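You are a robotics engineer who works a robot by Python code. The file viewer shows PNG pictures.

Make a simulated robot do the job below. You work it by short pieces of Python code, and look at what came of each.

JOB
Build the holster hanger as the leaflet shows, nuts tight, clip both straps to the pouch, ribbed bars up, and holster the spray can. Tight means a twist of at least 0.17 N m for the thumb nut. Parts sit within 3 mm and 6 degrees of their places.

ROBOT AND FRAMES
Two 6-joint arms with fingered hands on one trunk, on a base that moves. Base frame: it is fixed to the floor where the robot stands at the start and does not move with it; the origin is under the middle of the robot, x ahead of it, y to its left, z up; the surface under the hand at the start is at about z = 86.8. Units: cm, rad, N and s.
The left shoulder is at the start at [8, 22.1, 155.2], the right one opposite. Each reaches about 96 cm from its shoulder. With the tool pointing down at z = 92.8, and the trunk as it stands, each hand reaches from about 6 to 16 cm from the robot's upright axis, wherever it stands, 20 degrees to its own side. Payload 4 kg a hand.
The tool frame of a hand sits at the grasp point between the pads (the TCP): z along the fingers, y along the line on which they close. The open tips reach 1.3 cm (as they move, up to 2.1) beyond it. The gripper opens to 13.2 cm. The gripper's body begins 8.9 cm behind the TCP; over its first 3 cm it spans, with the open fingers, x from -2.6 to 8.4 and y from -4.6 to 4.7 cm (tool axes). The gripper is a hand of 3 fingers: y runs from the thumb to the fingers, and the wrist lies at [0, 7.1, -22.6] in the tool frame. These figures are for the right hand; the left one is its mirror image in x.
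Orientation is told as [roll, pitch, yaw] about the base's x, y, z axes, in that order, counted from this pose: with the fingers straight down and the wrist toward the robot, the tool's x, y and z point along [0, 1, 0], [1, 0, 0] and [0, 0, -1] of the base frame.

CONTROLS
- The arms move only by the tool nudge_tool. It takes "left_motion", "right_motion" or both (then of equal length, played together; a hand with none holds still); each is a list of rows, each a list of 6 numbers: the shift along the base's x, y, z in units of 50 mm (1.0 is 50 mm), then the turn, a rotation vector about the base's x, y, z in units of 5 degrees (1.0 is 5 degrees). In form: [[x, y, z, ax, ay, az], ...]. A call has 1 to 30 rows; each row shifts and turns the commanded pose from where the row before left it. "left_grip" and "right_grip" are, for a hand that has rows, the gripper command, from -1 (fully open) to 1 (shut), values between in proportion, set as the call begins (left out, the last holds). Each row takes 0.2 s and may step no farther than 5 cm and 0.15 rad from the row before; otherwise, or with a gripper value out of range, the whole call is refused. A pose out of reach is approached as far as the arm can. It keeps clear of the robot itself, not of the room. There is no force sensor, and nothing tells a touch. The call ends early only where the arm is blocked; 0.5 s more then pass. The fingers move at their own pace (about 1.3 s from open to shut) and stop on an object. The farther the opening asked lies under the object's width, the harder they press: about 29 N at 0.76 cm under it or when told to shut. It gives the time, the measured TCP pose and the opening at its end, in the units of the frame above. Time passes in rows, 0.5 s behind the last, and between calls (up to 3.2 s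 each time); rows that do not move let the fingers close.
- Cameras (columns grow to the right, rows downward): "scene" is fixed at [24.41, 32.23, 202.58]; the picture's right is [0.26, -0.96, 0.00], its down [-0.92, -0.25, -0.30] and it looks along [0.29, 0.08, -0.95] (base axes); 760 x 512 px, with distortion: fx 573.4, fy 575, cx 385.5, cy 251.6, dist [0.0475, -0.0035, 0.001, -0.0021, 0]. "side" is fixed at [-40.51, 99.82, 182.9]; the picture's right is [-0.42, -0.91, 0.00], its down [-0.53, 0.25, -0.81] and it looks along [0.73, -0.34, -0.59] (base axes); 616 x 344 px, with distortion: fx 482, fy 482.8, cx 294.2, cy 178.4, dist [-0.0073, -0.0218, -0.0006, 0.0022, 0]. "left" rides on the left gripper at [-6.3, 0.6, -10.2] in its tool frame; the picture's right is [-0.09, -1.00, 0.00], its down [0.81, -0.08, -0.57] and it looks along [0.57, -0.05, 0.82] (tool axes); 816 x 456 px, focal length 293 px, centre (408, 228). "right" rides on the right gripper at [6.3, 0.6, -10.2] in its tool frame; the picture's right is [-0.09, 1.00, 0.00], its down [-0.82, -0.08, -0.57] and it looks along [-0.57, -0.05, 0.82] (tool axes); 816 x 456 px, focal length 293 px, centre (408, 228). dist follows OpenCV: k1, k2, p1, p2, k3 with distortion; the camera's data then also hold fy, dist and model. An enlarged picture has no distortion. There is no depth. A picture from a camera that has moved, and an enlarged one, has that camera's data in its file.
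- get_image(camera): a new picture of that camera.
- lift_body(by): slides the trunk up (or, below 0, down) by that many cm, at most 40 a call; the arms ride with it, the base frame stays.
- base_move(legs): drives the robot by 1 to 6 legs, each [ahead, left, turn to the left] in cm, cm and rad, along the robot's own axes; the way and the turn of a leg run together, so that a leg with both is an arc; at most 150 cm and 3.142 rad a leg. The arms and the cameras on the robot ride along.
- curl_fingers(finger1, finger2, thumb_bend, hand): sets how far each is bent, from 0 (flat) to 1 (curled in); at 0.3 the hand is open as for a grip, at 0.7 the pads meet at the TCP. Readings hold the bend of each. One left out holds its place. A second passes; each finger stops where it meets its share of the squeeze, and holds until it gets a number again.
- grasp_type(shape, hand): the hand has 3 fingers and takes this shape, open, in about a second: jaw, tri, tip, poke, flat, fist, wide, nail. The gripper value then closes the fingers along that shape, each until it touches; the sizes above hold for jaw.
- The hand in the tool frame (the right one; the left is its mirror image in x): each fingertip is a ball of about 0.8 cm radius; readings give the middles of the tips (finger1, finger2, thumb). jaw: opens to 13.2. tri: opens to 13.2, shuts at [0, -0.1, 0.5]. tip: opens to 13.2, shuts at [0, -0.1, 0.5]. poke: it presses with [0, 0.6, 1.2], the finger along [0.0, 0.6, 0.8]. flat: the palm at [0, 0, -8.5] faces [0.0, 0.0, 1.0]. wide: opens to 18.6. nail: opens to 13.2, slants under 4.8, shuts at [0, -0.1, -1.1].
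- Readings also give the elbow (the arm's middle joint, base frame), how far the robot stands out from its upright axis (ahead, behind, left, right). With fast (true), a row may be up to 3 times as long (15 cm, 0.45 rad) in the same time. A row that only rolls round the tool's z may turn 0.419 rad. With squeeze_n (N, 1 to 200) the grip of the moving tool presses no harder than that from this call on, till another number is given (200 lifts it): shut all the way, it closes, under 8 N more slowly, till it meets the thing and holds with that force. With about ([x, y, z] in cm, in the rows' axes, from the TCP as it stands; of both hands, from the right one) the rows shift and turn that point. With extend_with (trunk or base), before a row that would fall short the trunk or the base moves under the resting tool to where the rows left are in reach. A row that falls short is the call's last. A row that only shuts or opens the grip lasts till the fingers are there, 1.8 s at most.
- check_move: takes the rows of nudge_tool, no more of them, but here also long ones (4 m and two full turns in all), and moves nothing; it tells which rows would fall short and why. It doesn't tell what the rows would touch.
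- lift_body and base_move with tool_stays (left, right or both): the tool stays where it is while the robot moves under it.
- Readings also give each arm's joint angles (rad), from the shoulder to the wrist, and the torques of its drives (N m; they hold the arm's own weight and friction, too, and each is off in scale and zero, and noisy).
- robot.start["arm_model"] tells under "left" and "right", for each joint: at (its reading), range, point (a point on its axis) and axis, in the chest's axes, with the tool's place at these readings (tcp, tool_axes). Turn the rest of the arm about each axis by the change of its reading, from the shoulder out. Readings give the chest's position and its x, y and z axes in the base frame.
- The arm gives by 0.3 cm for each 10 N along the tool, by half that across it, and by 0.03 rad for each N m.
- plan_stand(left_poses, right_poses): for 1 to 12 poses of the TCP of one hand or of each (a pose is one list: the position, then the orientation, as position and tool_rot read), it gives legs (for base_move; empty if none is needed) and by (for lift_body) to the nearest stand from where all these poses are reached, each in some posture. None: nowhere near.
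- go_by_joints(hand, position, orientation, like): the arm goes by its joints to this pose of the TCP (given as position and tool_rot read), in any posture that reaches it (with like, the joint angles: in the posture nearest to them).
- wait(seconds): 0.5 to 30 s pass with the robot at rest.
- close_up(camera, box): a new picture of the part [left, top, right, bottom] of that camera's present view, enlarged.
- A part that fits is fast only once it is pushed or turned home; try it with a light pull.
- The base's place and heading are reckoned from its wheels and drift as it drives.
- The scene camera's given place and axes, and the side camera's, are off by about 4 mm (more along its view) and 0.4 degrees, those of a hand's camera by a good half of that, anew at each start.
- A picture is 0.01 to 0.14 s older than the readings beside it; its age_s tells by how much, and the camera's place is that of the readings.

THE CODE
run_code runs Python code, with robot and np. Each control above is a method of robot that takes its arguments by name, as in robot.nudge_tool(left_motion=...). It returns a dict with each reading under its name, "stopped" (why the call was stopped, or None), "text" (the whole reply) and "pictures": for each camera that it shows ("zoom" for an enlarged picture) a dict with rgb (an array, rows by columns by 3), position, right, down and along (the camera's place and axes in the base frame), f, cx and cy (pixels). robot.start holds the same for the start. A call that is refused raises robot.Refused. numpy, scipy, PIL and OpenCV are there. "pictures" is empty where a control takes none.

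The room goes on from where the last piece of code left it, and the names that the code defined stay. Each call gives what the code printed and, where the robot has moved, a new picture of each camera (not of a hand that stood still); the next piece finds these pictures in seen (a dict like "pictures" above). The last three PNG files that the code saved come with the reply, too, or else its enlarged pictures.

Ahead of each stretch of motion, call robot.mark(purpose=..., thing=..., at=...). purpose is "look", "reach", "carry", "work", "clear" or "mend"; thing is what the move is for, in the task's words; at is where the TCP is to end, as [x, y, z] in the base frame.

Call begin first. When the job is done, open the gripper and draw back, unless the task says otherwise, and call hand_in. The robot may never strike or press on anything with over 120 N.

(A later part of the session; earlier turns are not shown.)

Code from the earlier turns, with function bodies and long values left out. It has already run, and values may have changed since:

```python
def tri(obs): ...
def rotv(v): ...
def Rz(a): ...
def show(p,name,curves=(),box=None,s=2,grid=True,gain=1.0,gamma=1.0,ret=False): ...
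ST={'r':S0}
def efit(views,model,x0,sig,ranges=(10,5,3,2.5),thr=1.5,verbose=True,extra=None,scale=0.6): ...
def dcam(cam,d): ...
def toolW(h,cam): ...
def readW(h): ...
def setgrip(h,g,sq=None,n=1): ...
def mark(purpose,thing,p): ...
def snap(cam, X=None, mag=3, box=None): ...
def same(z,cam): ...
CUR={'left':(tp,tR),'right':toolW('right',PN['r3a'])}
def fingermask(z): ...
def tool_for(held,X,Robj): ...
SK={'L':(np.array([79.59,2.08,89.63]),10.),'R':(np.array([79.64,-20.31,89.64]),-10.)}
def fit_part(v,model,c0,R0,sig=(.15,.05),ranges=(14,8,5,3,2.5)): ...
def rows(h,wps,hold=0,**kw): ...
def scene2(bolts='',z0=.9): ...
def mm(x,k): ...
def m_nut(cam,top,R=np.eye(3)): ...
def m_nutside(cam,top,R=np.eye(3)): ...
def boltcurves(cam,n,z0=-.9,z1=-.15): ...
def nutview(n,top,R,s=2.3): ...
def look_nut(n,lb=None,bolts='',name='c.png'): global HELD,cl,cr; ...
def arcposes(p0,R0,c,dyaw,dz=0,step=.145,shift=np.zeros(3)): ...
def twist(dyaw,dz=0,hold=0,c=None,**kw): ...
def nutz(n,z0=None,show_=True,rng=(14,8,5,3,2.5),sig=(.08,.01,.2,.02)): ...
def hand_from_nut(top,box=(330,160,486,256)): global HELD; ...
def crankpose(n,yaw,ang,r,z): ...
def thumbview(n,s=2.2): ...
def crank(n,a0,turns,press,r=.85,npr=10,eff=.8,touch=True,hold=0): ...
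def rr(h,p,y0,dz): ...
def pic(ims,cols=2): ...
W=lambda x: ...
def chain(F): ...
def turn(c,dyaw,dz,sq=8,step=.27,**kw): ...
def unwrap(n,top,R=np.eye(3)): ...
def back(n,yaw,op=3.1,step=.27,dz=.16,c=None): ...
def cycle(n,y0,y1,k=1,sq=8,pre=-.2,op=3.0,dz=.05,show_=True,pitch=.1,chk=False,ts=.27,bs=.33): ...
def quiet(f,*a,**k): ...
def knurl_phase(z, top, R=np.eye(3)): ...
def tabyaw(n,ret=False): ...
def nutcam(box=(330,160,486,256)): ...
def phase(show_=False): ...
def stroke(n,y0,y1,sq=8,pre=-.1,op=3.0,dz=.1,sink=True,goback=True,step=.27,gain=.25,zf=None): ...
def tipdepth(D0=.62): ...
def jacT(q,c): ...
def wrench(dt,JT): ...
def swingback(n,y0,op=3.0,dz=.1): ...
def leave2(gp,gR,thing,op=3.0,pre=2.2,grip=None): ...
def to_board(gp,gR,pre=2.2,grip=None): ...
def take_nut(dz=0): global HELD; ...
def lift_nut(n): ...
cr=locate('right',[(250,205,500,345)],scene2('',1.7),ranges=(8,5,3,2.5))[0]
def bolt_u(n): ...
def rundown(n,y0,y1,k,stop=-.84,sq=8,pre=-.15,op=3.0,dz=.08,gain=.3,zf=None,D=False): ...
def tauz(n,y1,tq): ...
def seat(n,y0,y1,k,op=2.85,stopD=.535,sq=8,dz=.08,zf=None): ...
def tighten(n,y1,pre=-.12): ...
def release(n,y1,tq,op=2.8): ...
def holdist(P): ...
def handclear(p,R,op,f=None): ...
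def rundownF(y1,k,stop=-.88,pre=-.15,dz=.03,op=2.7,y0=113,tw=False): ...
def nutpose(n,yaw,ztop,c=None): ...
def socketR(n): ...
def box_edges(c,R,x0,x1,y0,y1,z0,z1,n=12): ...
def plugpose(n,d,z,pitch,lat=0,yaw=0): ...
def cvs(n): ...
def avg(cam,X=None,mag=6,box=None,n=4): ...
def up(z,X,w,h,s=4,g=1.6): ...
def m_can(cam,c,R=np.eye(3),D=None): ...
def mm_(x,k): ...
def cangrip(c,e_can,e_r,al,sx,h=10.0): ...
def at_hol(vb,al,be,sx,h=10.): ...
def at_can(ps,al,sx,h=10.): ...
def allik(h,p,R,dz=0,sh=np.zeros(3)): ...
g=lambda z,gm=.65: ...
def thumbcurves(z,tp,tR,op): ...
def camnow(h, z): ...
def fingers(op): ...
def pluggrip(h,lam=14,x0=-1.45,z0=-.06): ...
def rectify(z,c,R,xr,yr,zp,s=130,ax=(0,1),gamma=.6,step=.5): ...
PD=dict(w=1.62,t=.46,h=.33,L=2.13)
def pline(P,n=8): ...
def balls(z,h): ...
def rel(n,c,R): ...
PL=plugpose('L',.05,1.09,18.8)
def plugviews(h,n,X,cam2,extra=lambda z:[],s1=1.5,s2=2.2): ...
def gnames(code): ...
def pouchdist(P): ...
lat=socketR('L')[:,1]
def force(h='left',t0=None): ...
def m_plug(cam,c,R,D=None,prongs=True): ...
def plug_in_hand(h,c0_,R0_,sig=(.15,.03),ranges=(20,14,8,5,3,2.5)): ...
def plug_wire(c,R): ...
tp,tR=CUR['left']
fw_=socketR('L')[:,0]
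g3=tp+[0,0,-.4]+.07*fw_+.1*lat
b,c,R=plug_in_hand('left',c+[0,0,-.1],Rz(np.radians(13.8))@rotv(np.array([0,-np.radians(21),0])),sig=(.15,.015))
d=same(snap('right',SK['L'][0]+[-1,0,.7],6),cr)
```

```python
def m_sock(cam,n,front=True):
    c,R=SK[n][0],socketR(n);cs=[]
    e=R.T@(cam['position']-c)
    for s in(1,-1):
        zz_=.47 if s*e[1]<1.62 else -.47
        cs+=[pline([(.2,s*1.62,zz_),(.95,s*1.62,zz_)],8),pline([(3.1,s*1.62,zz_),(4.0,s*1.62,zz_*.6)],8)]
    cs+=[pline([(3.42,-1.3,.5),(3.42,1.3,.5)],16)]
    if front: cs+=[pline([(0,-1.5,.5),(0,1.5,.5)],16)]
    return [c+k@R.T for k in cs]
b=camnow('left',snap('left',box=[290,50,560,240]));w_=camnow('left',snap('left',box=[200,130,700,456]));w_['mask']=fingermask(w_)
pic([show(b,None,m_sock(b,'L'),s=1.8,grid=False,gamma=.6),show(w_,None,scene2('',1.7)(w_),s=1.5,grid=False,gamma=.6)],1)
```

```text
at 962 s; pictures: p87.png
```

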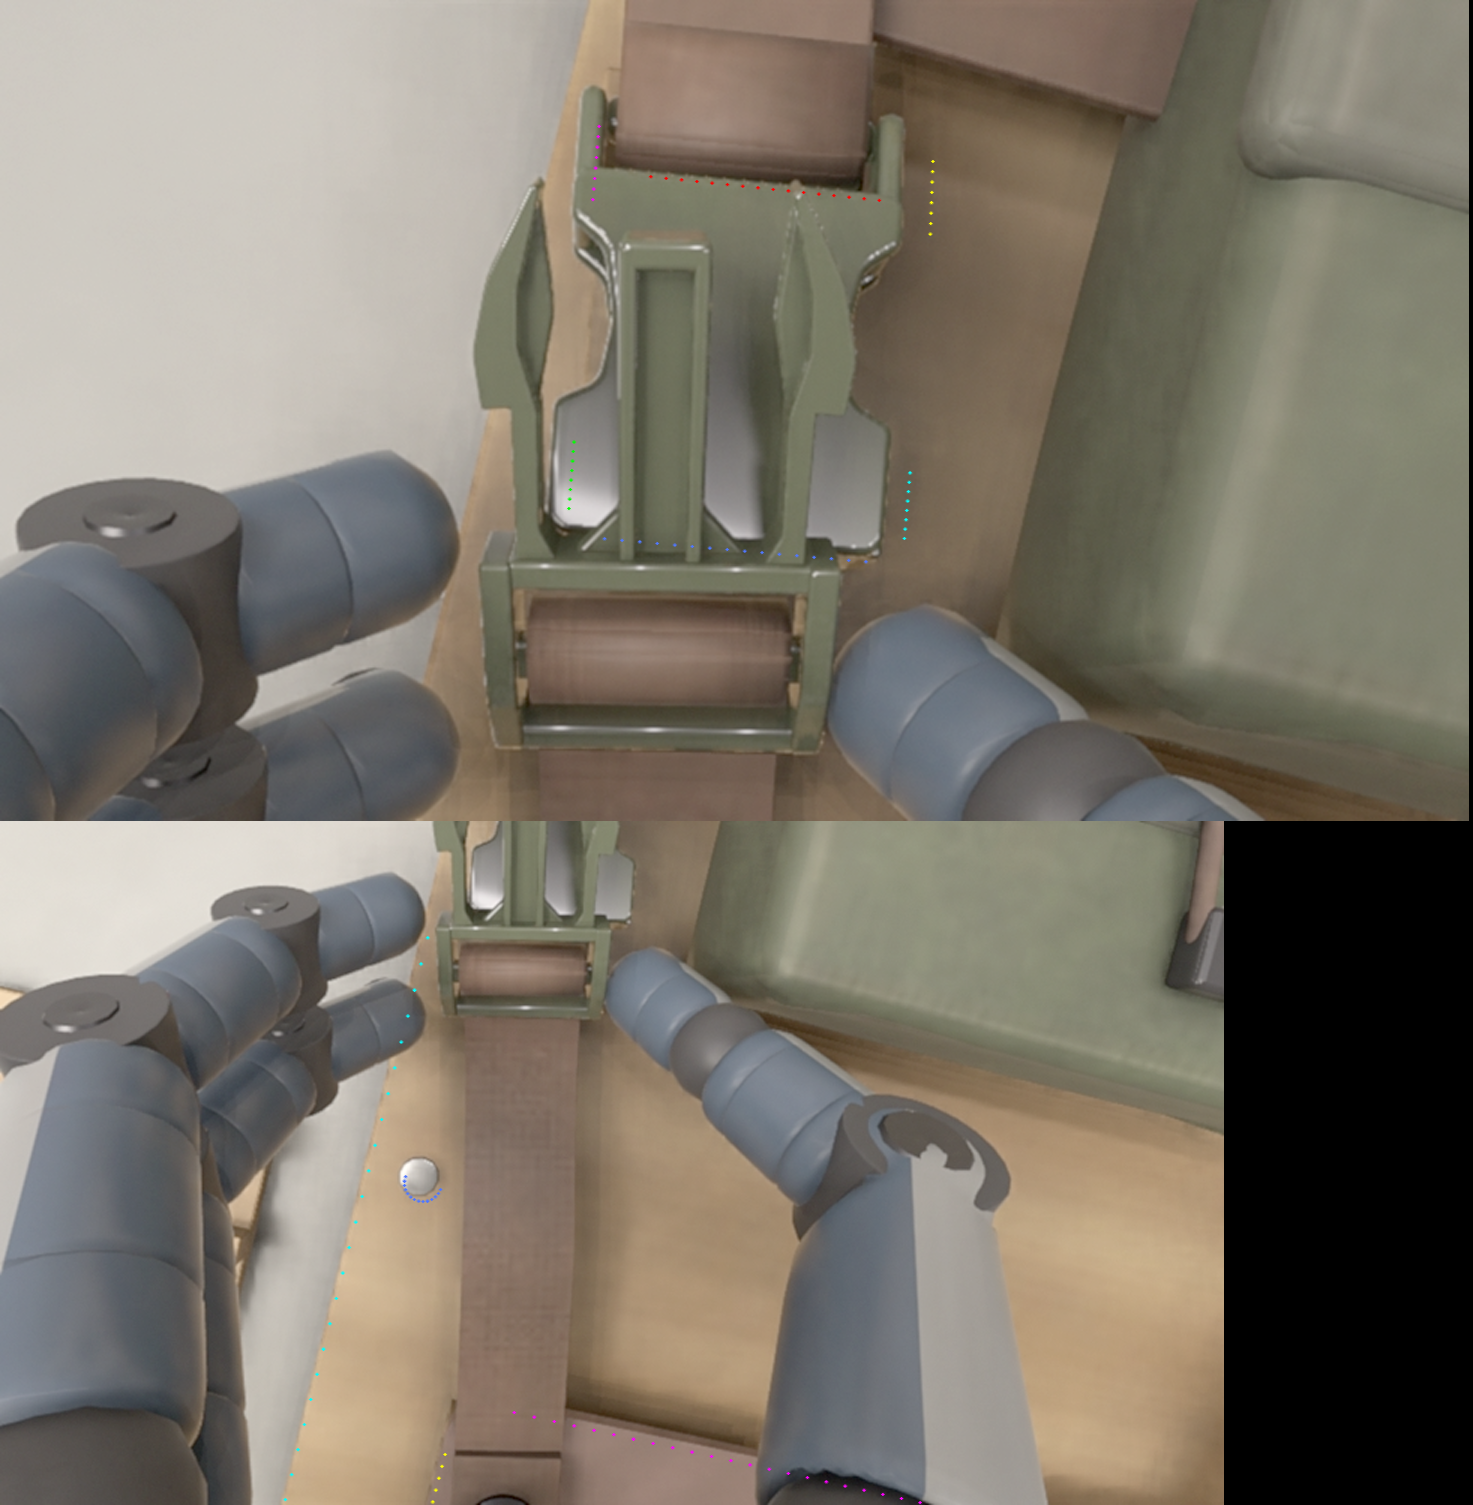

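```python
def m_sock(cam,n,front=True,Ls=3.36):
    c,R=SK[n][0],socketR(n);cs=[];e=R.T@(cam['position']-c)
    for s in(1,-1):
        zz_=.47 if s*e[1]<1.62 else -.47
        cs+=[pline([(.25,s*1.62,zz_),(.95,s*1.62,zz_)],10),pline([(3.1,s*1.62,zz_),(3.9,s*1.62,zz_*.6)],10)]
    cs+=[pline([(Ls,-1.3,.5),(Ls,1.3,.5)],20)]
    if front: cs+=[pline([(0,-1.5,.5),(0,1.5,.5)],20)]
    return [c+k@R.T for k in cs]
def locS(h,n,pre=(0,0,0),front=True,sig=.15,ranges=(12,8,5,3,2.5)):
    CUR[h]=(CUR[h][0]+pre,CUR[h][1])
    b=camnow(h,snap(h,SK[n][0]+[1,0,0],3.2));w_=camnow(h,snap(h,box=[200,130,700,456] if h=='left' else [116,130,616,456]));w_['mask']=fingermask(w_) if h=='left' else None
    if w_['mask'] is None: del w_['mask']
    vs_=[b,w_];f_=scene2('',1.7)
    def m(x,k):
        z=dcam(vs_[k],x);return z,(m_sock(z,n,front) if k==0 else f_(z))
    x,s=efit(vs_,m,np.zeros(6),[sig]*3+[.003]*3,ranges=ranges);CUR[h]=toolW(h,dcam(b,x))
    print('locS',x[:3],np.degrees(x[3:]),'sd',s[:3],'tool',CUR[h][0],'minus reading',CUR[h][0]-readW(h)[0])
    return [show(*m(x,k)[:1],None,m(x,k)[1],s=1,grid=False,gamma=.6) for k in(0,1)]
ims=locS('left','L',pre=(.02,-.2,.08))
def m_plug2(cam,c,R):
    e=R.T@(cam['position']-c)
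    if abs(e[1])<.7*e[2]: return m_plug(cam,c,R)
    s=np.sign(e[1]);w,t,L=1.62,.46,2.13
    return [c+k@R.T for k in[pline([(-1.3,-s*w,t-.02),(-.5,-s*w,t-.02)],10),pline([(-L+.05,-s*w,.03),(-1.5,-s*w,t-.06)],8),pline([(-L+.03,-s*1.3,-t+.02),(-L+.03,s*1.3,-t+.02)],14),pline([(1.8,-s*1.58,.33),(2.43,-s*1.39,.33),(3.0,-s*1.07,.33)],8)]]
b=camnow('left',snap('left',box=[290,65,530,235]))
c1,R1,m,x=fit_part([b],m_plug,plugpose('L',-.1,1.0,25,.6)[0],plugpose('L',0,1,26,0,3.5)[1],sig=(.12,.03),ranges=(14,10,8,5,3,2.5))
c1,R1,m,x=fit_part([b,d],m_plug2,c1,R1,sig=(.12,.04),ranges=(10,8,5,3,2.5))
tp,tR=CUR['left'];print(rel('L',c1,R1),[(R1.T@(tp+tR@np.array(F_)-c1)).round(2) for F_ in ST['r']['left_fingertips']],handclear(tp,tR,3.55,pouchdist))
pic(ims+[show(b,None,m_plug(b,c1,R1),s=1.2,grid=False,gamma=.6),show(d,None,m_plug2(d,c1,R1)+balls(d,'left'),s=2.6,box=(250,110,620,360),grid=False,gamma=.55)],2)
```

```text
fit ['44/80 med 0.35', '41/404 med 0.44']
locS [-0.08 -0.02  0.01] [ 0.14  0.2  -0.2 ] sd [0.02 0.02 0.01] tool [77.91  2.38 90.3 ] minus reading [ 0.07  0.1  -0.21]
fit ['105/124 med 0.45']
part at [79.35  2.61 90.6 ] rot [  1.8 -34.3  13.9] moved [-0.03 -0.04 -0.03]
fit ['102/124 med 0.42', '22/48 med 1.06']
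part at [79.36  2.61 90.59] rot [  1.6 -34.3  13.9] moved [ 0.   -0.   -0.01]
(array([-0.14,  0.56,  0.96]), array([ 5.27, 34.13, -2.56])) [array([0.02, 2.67, 0.07]), array([-2.37,  2.85,  0.09]), array([-1.61, -2.53,  0.18])] 0.039100012662171335
at 962 s; pictures: p88.png
```

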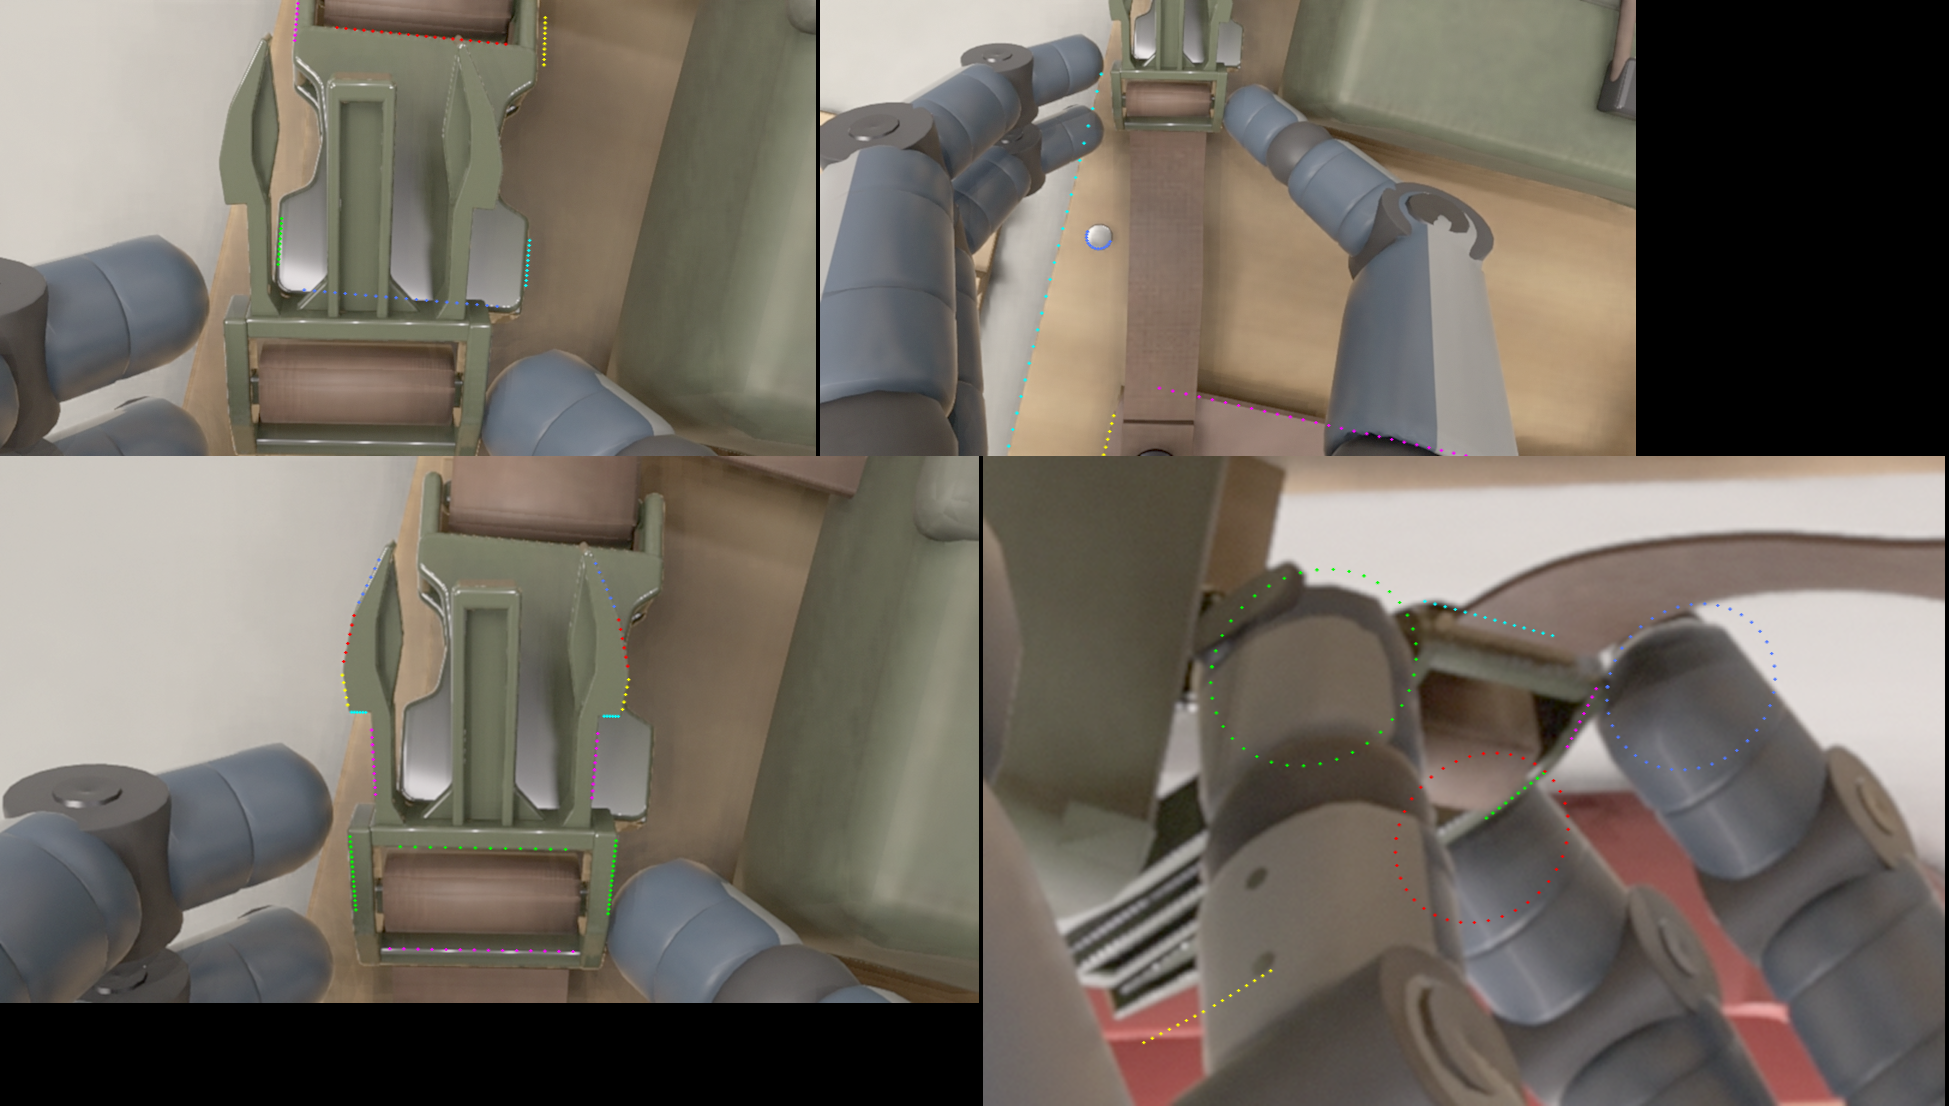

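```python
tp,tR=CUR['left'];g3=tp+[0,0,-.13]+.22*lat
rows('left',[(g3,tR)],hold=1);print(force(),ST['r']['left_fingertips'])
f_=force()
if np.linalg.norm(f_[:3])<7:
    setgrip('left',1,sq=7,n=2);print(force(),ST['r']['left_fingertips'])
ims=locS('left','L',pre=(.05,0,-.05))
b=camnow('left',snap('left',box=[290,65,530,235]));d=same(snap('right',SK['L'][0]+[-1,0,.7],6),cr)
pic([show(b,None,[],s=1.3,grid=False,gamma=.6),show(d,None,balls(d,'left'),s=3,box=(250,110,620,360),grid=False,gamma=.55)],1)
```

```text
left at [77.89  2.52 90.39] yaw 99.6 off [ 0.02 -0.07  0.22] [-0.32 -0.55 -0.25] open 3.58 t 962.9 chest z 139.43
[ 4.72 -2.28 -1.74 -0.01  0.01 -0.03] [[-1.19, 2.65, 0.5], [1.21, 2.63, 0.54], [0.03, -2.85, 0.46]]
left open 2.87 [[-1.19, 2.24, 0.42], [1.27, 2.2, 0.39], [-0.03, -2.27, 0.36]] [0.61, 0.62, 0.61]
[ 0.79 -0.01 -0.2  -0.    0.01  0.02] [[-1.19, 2.24, 0.42], [1.27, 2.2, 0.39], [-0.03, -2.27, 0.36]]
fit ['52/80 med 0.38', '41/404 med 0.36']
locS [ 0.11 -0.1   0.17] [ 0.    0.01 -0.01] sd [0.02 0.02 0.01] tool [78.02  2.49 90.29] minus reading [-0.07 -0.03  0.04]
at 964 s; pictures: scene, left, side, p89.png
```

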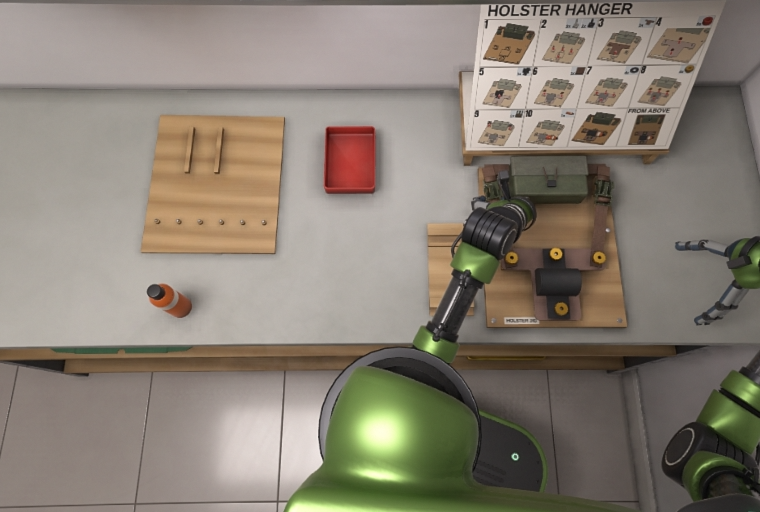

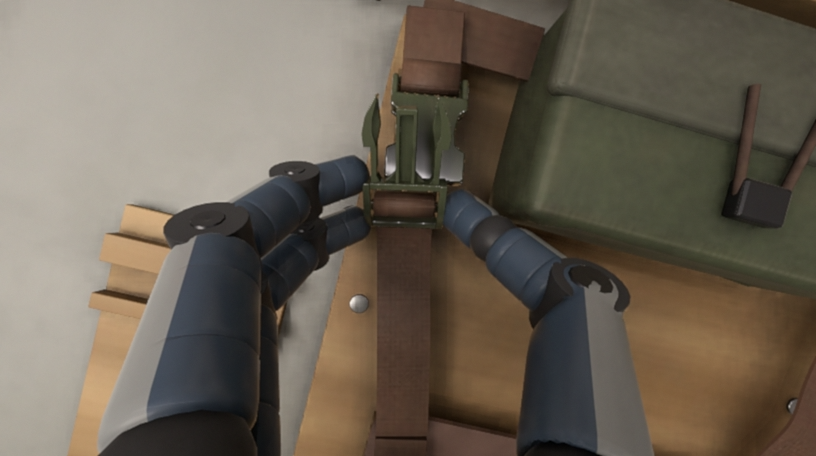

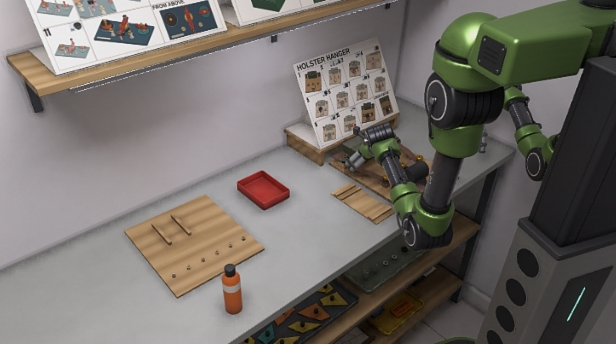

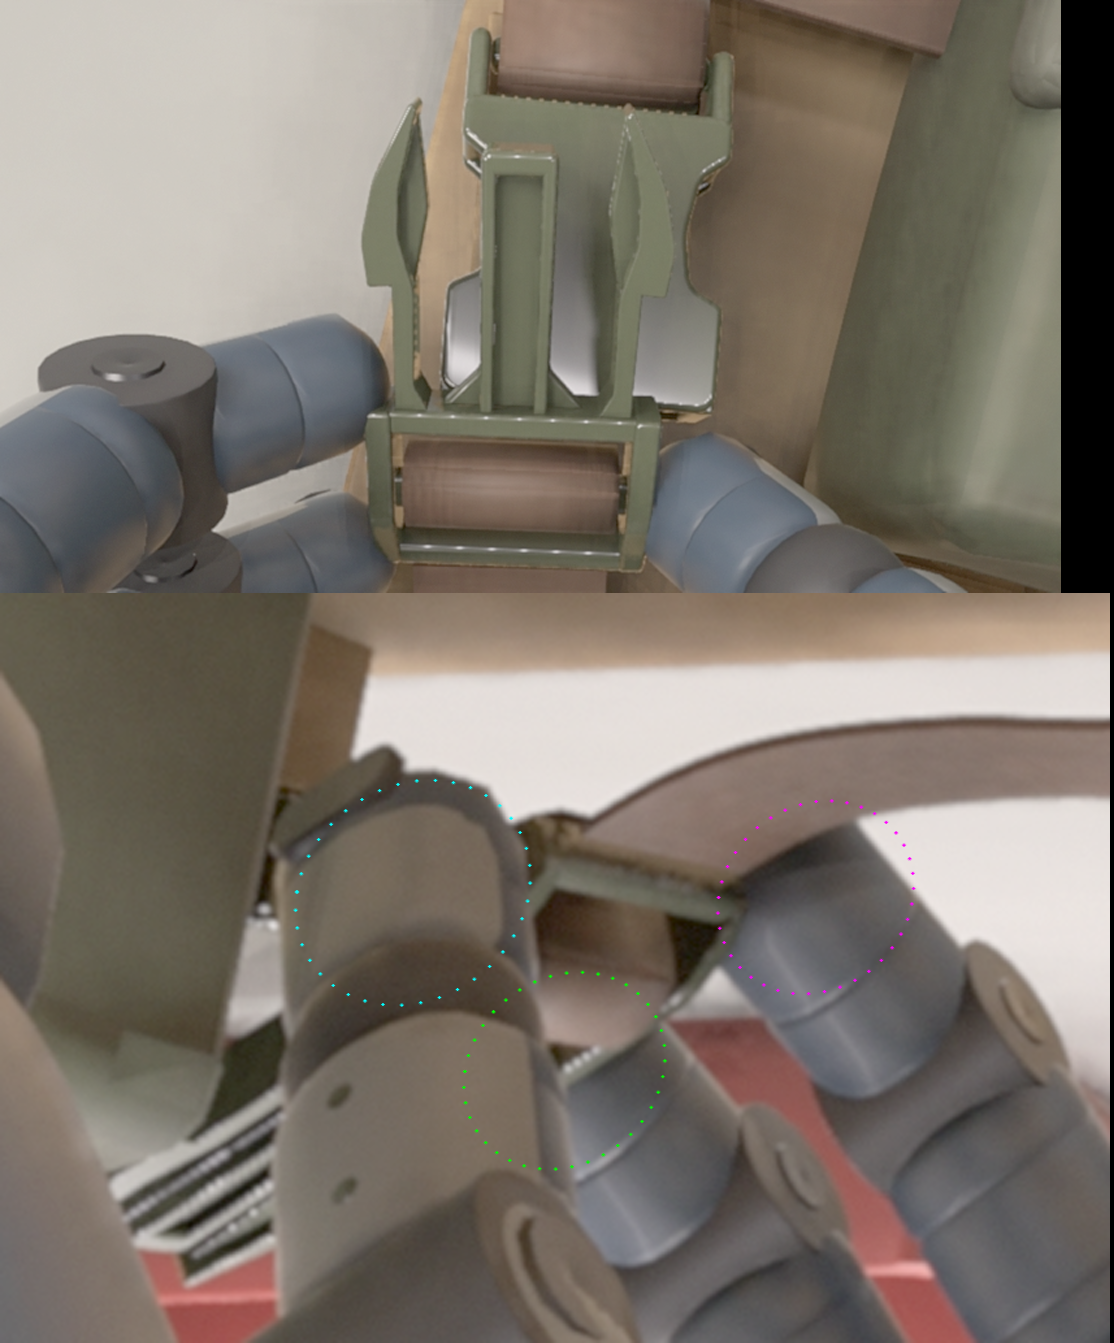

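```python
tp,tR=CUR['left']
tipX,e_=tri([(b,(416/1.3,100/1.3)),(d,(250+185/3,110+(1283-593)/3))]);rearX,e2=tri([(b,(380/1.3,556/1.3)),(d,(250+745/3,110+(918-593)/3))])
S_=socketR('L');print(S_.T@(tipX-SK['L'][0]),e_,S_.T@(rearX-SK['L'][0]),e2)
def m_plug2(cam,c,R):
    e=R.T@(cam['position']-c)
    if abs(e[1])<.7*e[2]: return m_plug(cam,c,R)
    s=np.sign(e[1]);w,t,L=1.62,.46,2.13
    return [c+k@R.T for k in[pline([(-1.3,-s*w,t-.02),(-.5,-s*w,t-.02)],10),pline([(-L+.05,-s*w,.03),(-1.5,-s*w,t-.06)],8),pline([(1.9,-s*1.56,.33),(2.43,-s*1.39,.33),(3.0,-s*1.07,.33)],30)]]
c1,R1,m,x=fit_part([b,d],m_plug2,plugpose('L',-.15,1.0,25,.7)[0],plugpose('L',0,1,25,0,2.5)[1],sig=(.1,.02),ranges=(10,8,5,3,2.5))
print(rel('L',c1,R1),[(R1.T@(tp+tR@np.array(F_)-c1)).round(2) for F_ in ST['r']['left_fingertips']])
pic([show(b,None,m_plug(b,c1,R1),s=1.3,grid=False,gamma=.6),show(d,None,plug_wire(c1,R1),s=3,box=(250,110,620,360),grid=False,gamma=.55)],1)
```

```text
[2.34 1.97 2.64] [0.023, 0.023] [-2.11  2.21 -0.06] [0.05, 0.05]
fit ['80/124 med 0.32', '42/78 med 0.70']
part at [79.28  2.75 90.49] rot [  2.8 -27.7  12.9] moved [-0.04  0.01 -0.14]
(array([-0.19,  0.72,  0.86]), array([ 3.28, 27.75, -0.34])) [array([0.11, 2.19, 0.06]), array([-2.34,  2.29, -0.12]), array([-1.3 , -2.24,  0.11])]
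at 964 s; pictures: p90.png
```

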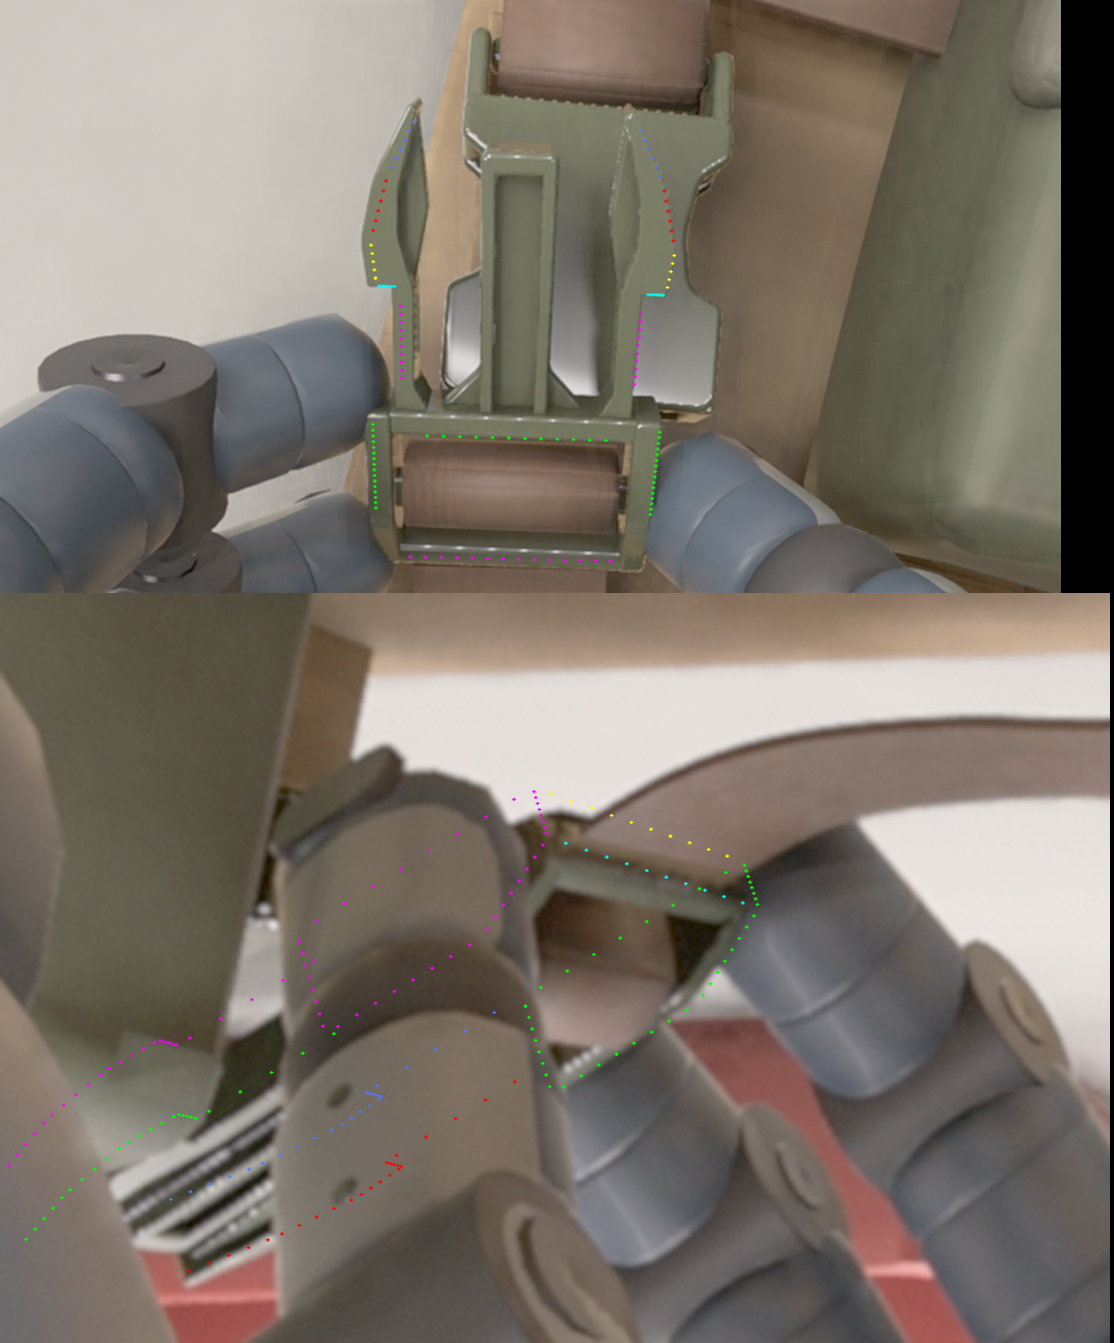

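```python
tp,tR=CUR['left'];HP_=(tR.T@(c1+[0,.04,.04]-tp),tR.T@R1)
W1=[(-.3,1.12,24,.72,3),(-.6,1.3,17,.7,2.5),(-1.1,1.35,10,.6,2),(-1.8,1.35,3.5,.45,1.3),(-2.6,1.3,0,.28,.7),(-3.25,1.1,0,.12,.2),(-3.6,.7,0,0,0),(-3.6,.3,0,0,0),(-3.55,.12,0,0,0)]
ps=[tool_for(HP_,*plugpose('L',*a)) for a in W1]
print([round(float(handclear(p,R,2.9,pouchdist)),2) for p,R in ps],[(a,round(float(handclear(*tool_for(HP_,*plugpose('L',a,0,0)),2.9,pouchdist)),2)) for a in(-1.2,-1,-.8,-.6,-.4,0)])
mark('carry','left strap plug to the socket mouth',ps[-1][0])
rows('left',ps,hold=2,grip={'left':1},sq=14)
print(force(),ST['r']['left_fingertips'])
ims=locS('left','L')
b=camnow('left',snap('left',box=[290,30,530,235]));d=same(snap('right',SK['L'][0]+[-2,0,.7],6),cr)
tp,tR=CUR['left'];c1,R1=tp+tR@HP_[0],tR@HP_[1];print(rel('L',c1,R1))
pic([show(b,None,m_plug(b,c1,R1)+m_sock(b,'L'),s=1.5,grid=False,gamma=.6),show(d,None,[],s=2.4,box=(200,60,780,400),grid=False,gamma=.55)],1)
```

```text
[0.26, 0.43, 0.74, 1.25, 1.95, 2.59, 2.92, 2.91, 2.85] [(-1.2, 0.53), (-1, 0.34), (-0.8, 0.14), (-0.6, -0.06), (-0.4, -0.25), (0, -0.64)]
left at [74.86  1.25 90.17] yaw 97.0 off [0.01 0.01 0.03] [-0.26 -0.3   0.2 ] open 2.78 t 966.5 chest z 139.48
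[-1.06 -0.22  1.72  0.    0.05 -0.07] [[-1.18, 2.18, 0.52], [1.17, 2.09, 0.47], [-0.03, -2.27, 0.36]]
fit ['38/80 med 0.09', '152/404 med 0.34']
locS [ 0.01  0.03 -0.09] [-0.08  0.02  0.15] sd [0.   0.01 0.01] tool [74.87  1.24 90.05] minus reading [ 0.   -0.   -0.12]
(array([-3.54,  0.01,  0.03]), array([ 0.15, -0.03, -0.07]))
at 967 s; pictures: scene, left, side, p91.png
```

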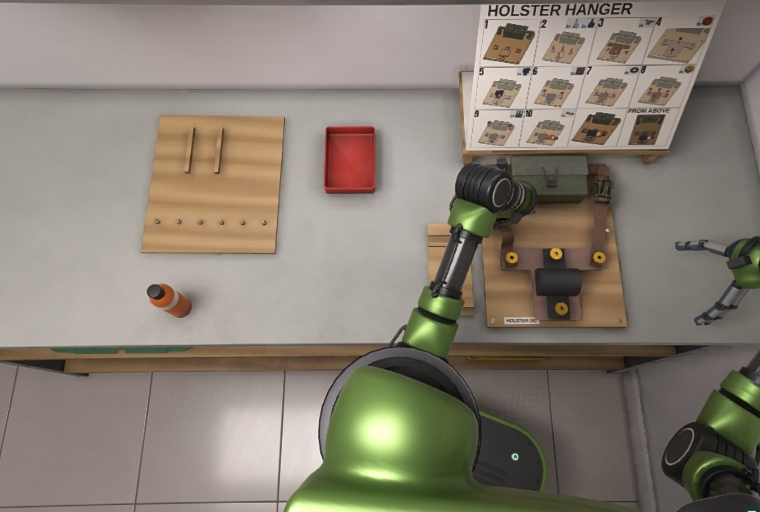

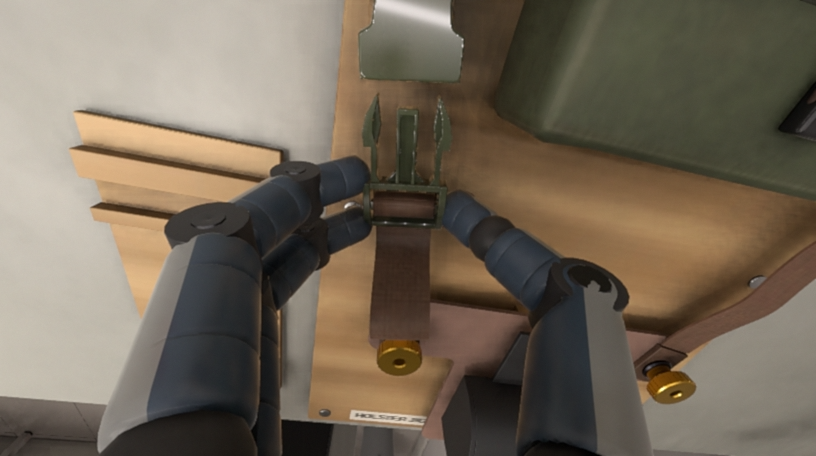

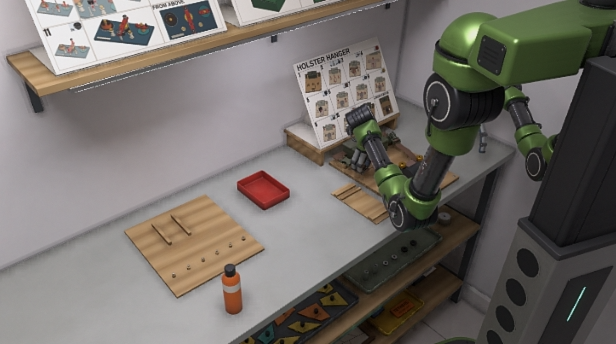

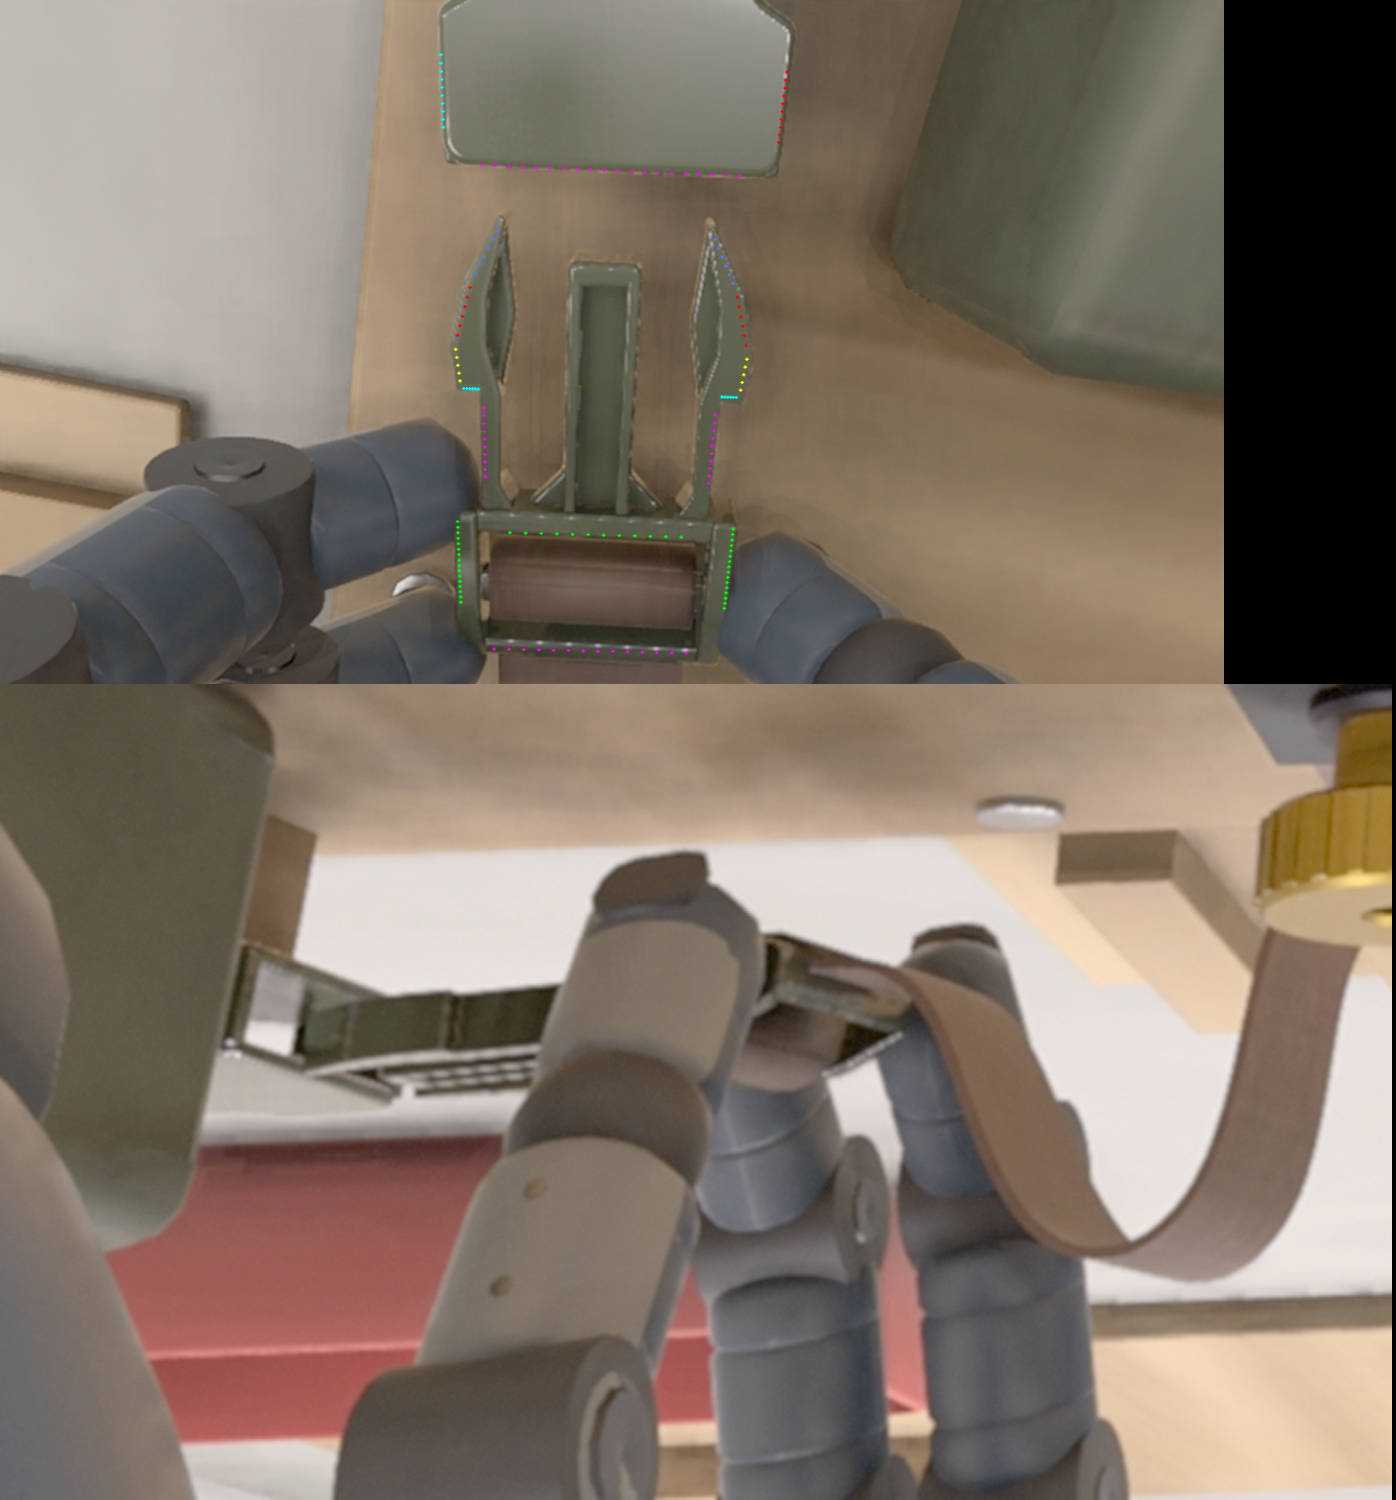

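```python
d=same(avg('right',SK['L'][0]+[-1,0,0],6,n=3),cr);S_=socketR('L');c_=SK['L'][0]
pic([rectify(d,c_,S_,(-4.5,.8),(-1.1,1.3),-1.5,300,(0,2),.5,.25),rectify(d,c_,S_,(-4.5,.8),(-1.1,1.3),-1.05,300,(0,2),.5,.25),rectify(d,c_,S_,(-2,2),(-.9,.9),0,300,(1,2),.5,.25)],1)
```

```text
at 967 s; pictures: p92.png
```

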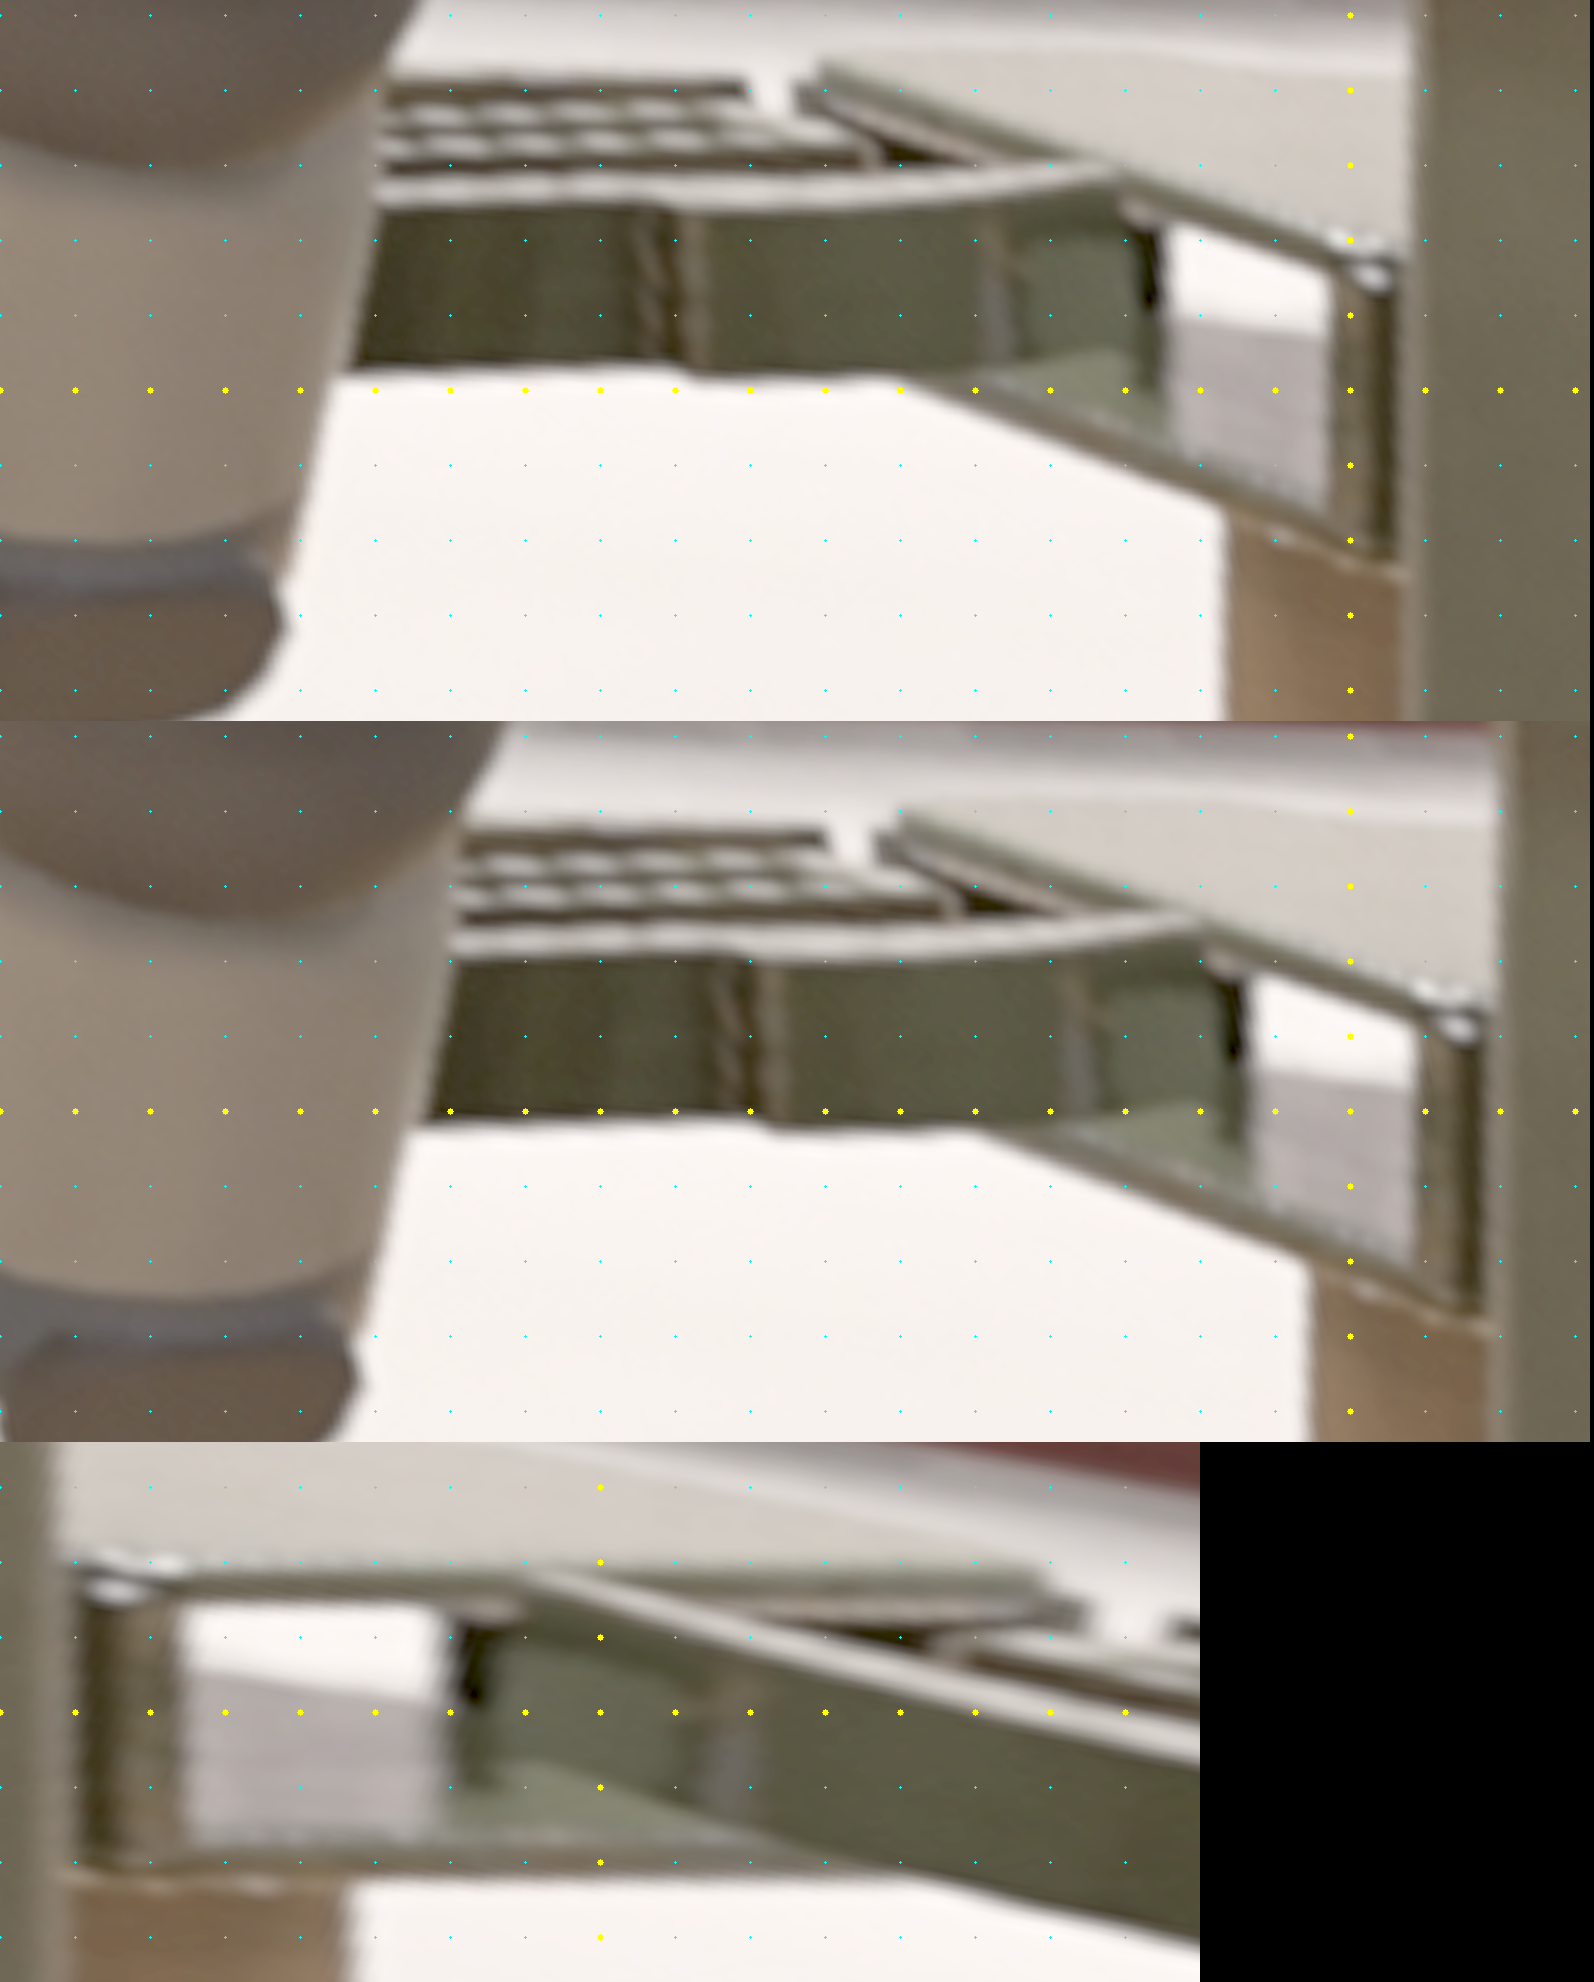

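```python
tp,tR=CUR['left'];HP_=(HP_[0]+tR.T@np.array([0,0,.33]),HP_[1]);fw_=socketR('L')[:,0]
rows('left',[(tp+[0,0,-.22]+.05*fw_,tR),(tp+[0,0,-.36]+.16*fw_-.02*lat,tR)],hold=2)
def sidecheck(n,cam2,o,sgn):
    d=same(avg(o,SK[n][0]+[-1,0,0],6,n=2),cam2);S_=socketR(n);c_=SK[n][0]
    return [rectify(d,c_,S_,(-3.2,.8),(-.8,.9),sgn*1.1,230,(0,2),.5,.25),rectify(d,c_,S_,(-2,2),(-.8,.9),0,230,(1,2),.5,.25)]
ims=locS('left','L');tp,tR=CUR['left']
b,c1,R1=plug_in_hand('left',tp+tR@HP_[0],tR@HP_[1],sig=(.05,.01),ranges=(8,5,3,2.5));print(rel('L',c1,R1))
b=camnow('left',snap('left',box=[290,30,530,235]))
pic(sidecheck('L',cr,'right',-1)+[show(b,None,m_plug(b,c1,R1)+m_sock(b,'L'),s=2,box=(200,0,620,456),grid=False,gamma=.6)],2)
```

```text
left at [75.03  1.15 89.84] yaw 97.0 off [ 0.01 -0.11  0.15] [-0.18 -0.32  0.05] open 2.78 t 967.4 chest z 139.48
fit ['36/80 med 0.12', '156/404 med 0.35']
locS [ 0.12 -0.11 -0.01] [-0.01 -0.    0.02] sd [0.   0.01 0.01] tool [75.14  1.14 89.68] minus reading [ 0.11 -0.   -0.16]
fit ['106/124 med 0.37']
part at [76.42  1.39 89.57] rot [-0.5 -0.6  9.4] moved [ 0.03  0.02 -0.05]
tips in plug frame [array([ 0.01,  2.08, -0.33]), array([-2.34,  2.09, -0.45]), array([-1.33, -2.31, -0.21])]
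(array([-3.25, -0.13, -0.06]), array([-0.56,  0.58, -0.59]))
at 967 s; pictures: scene, left, side, p93.png
```

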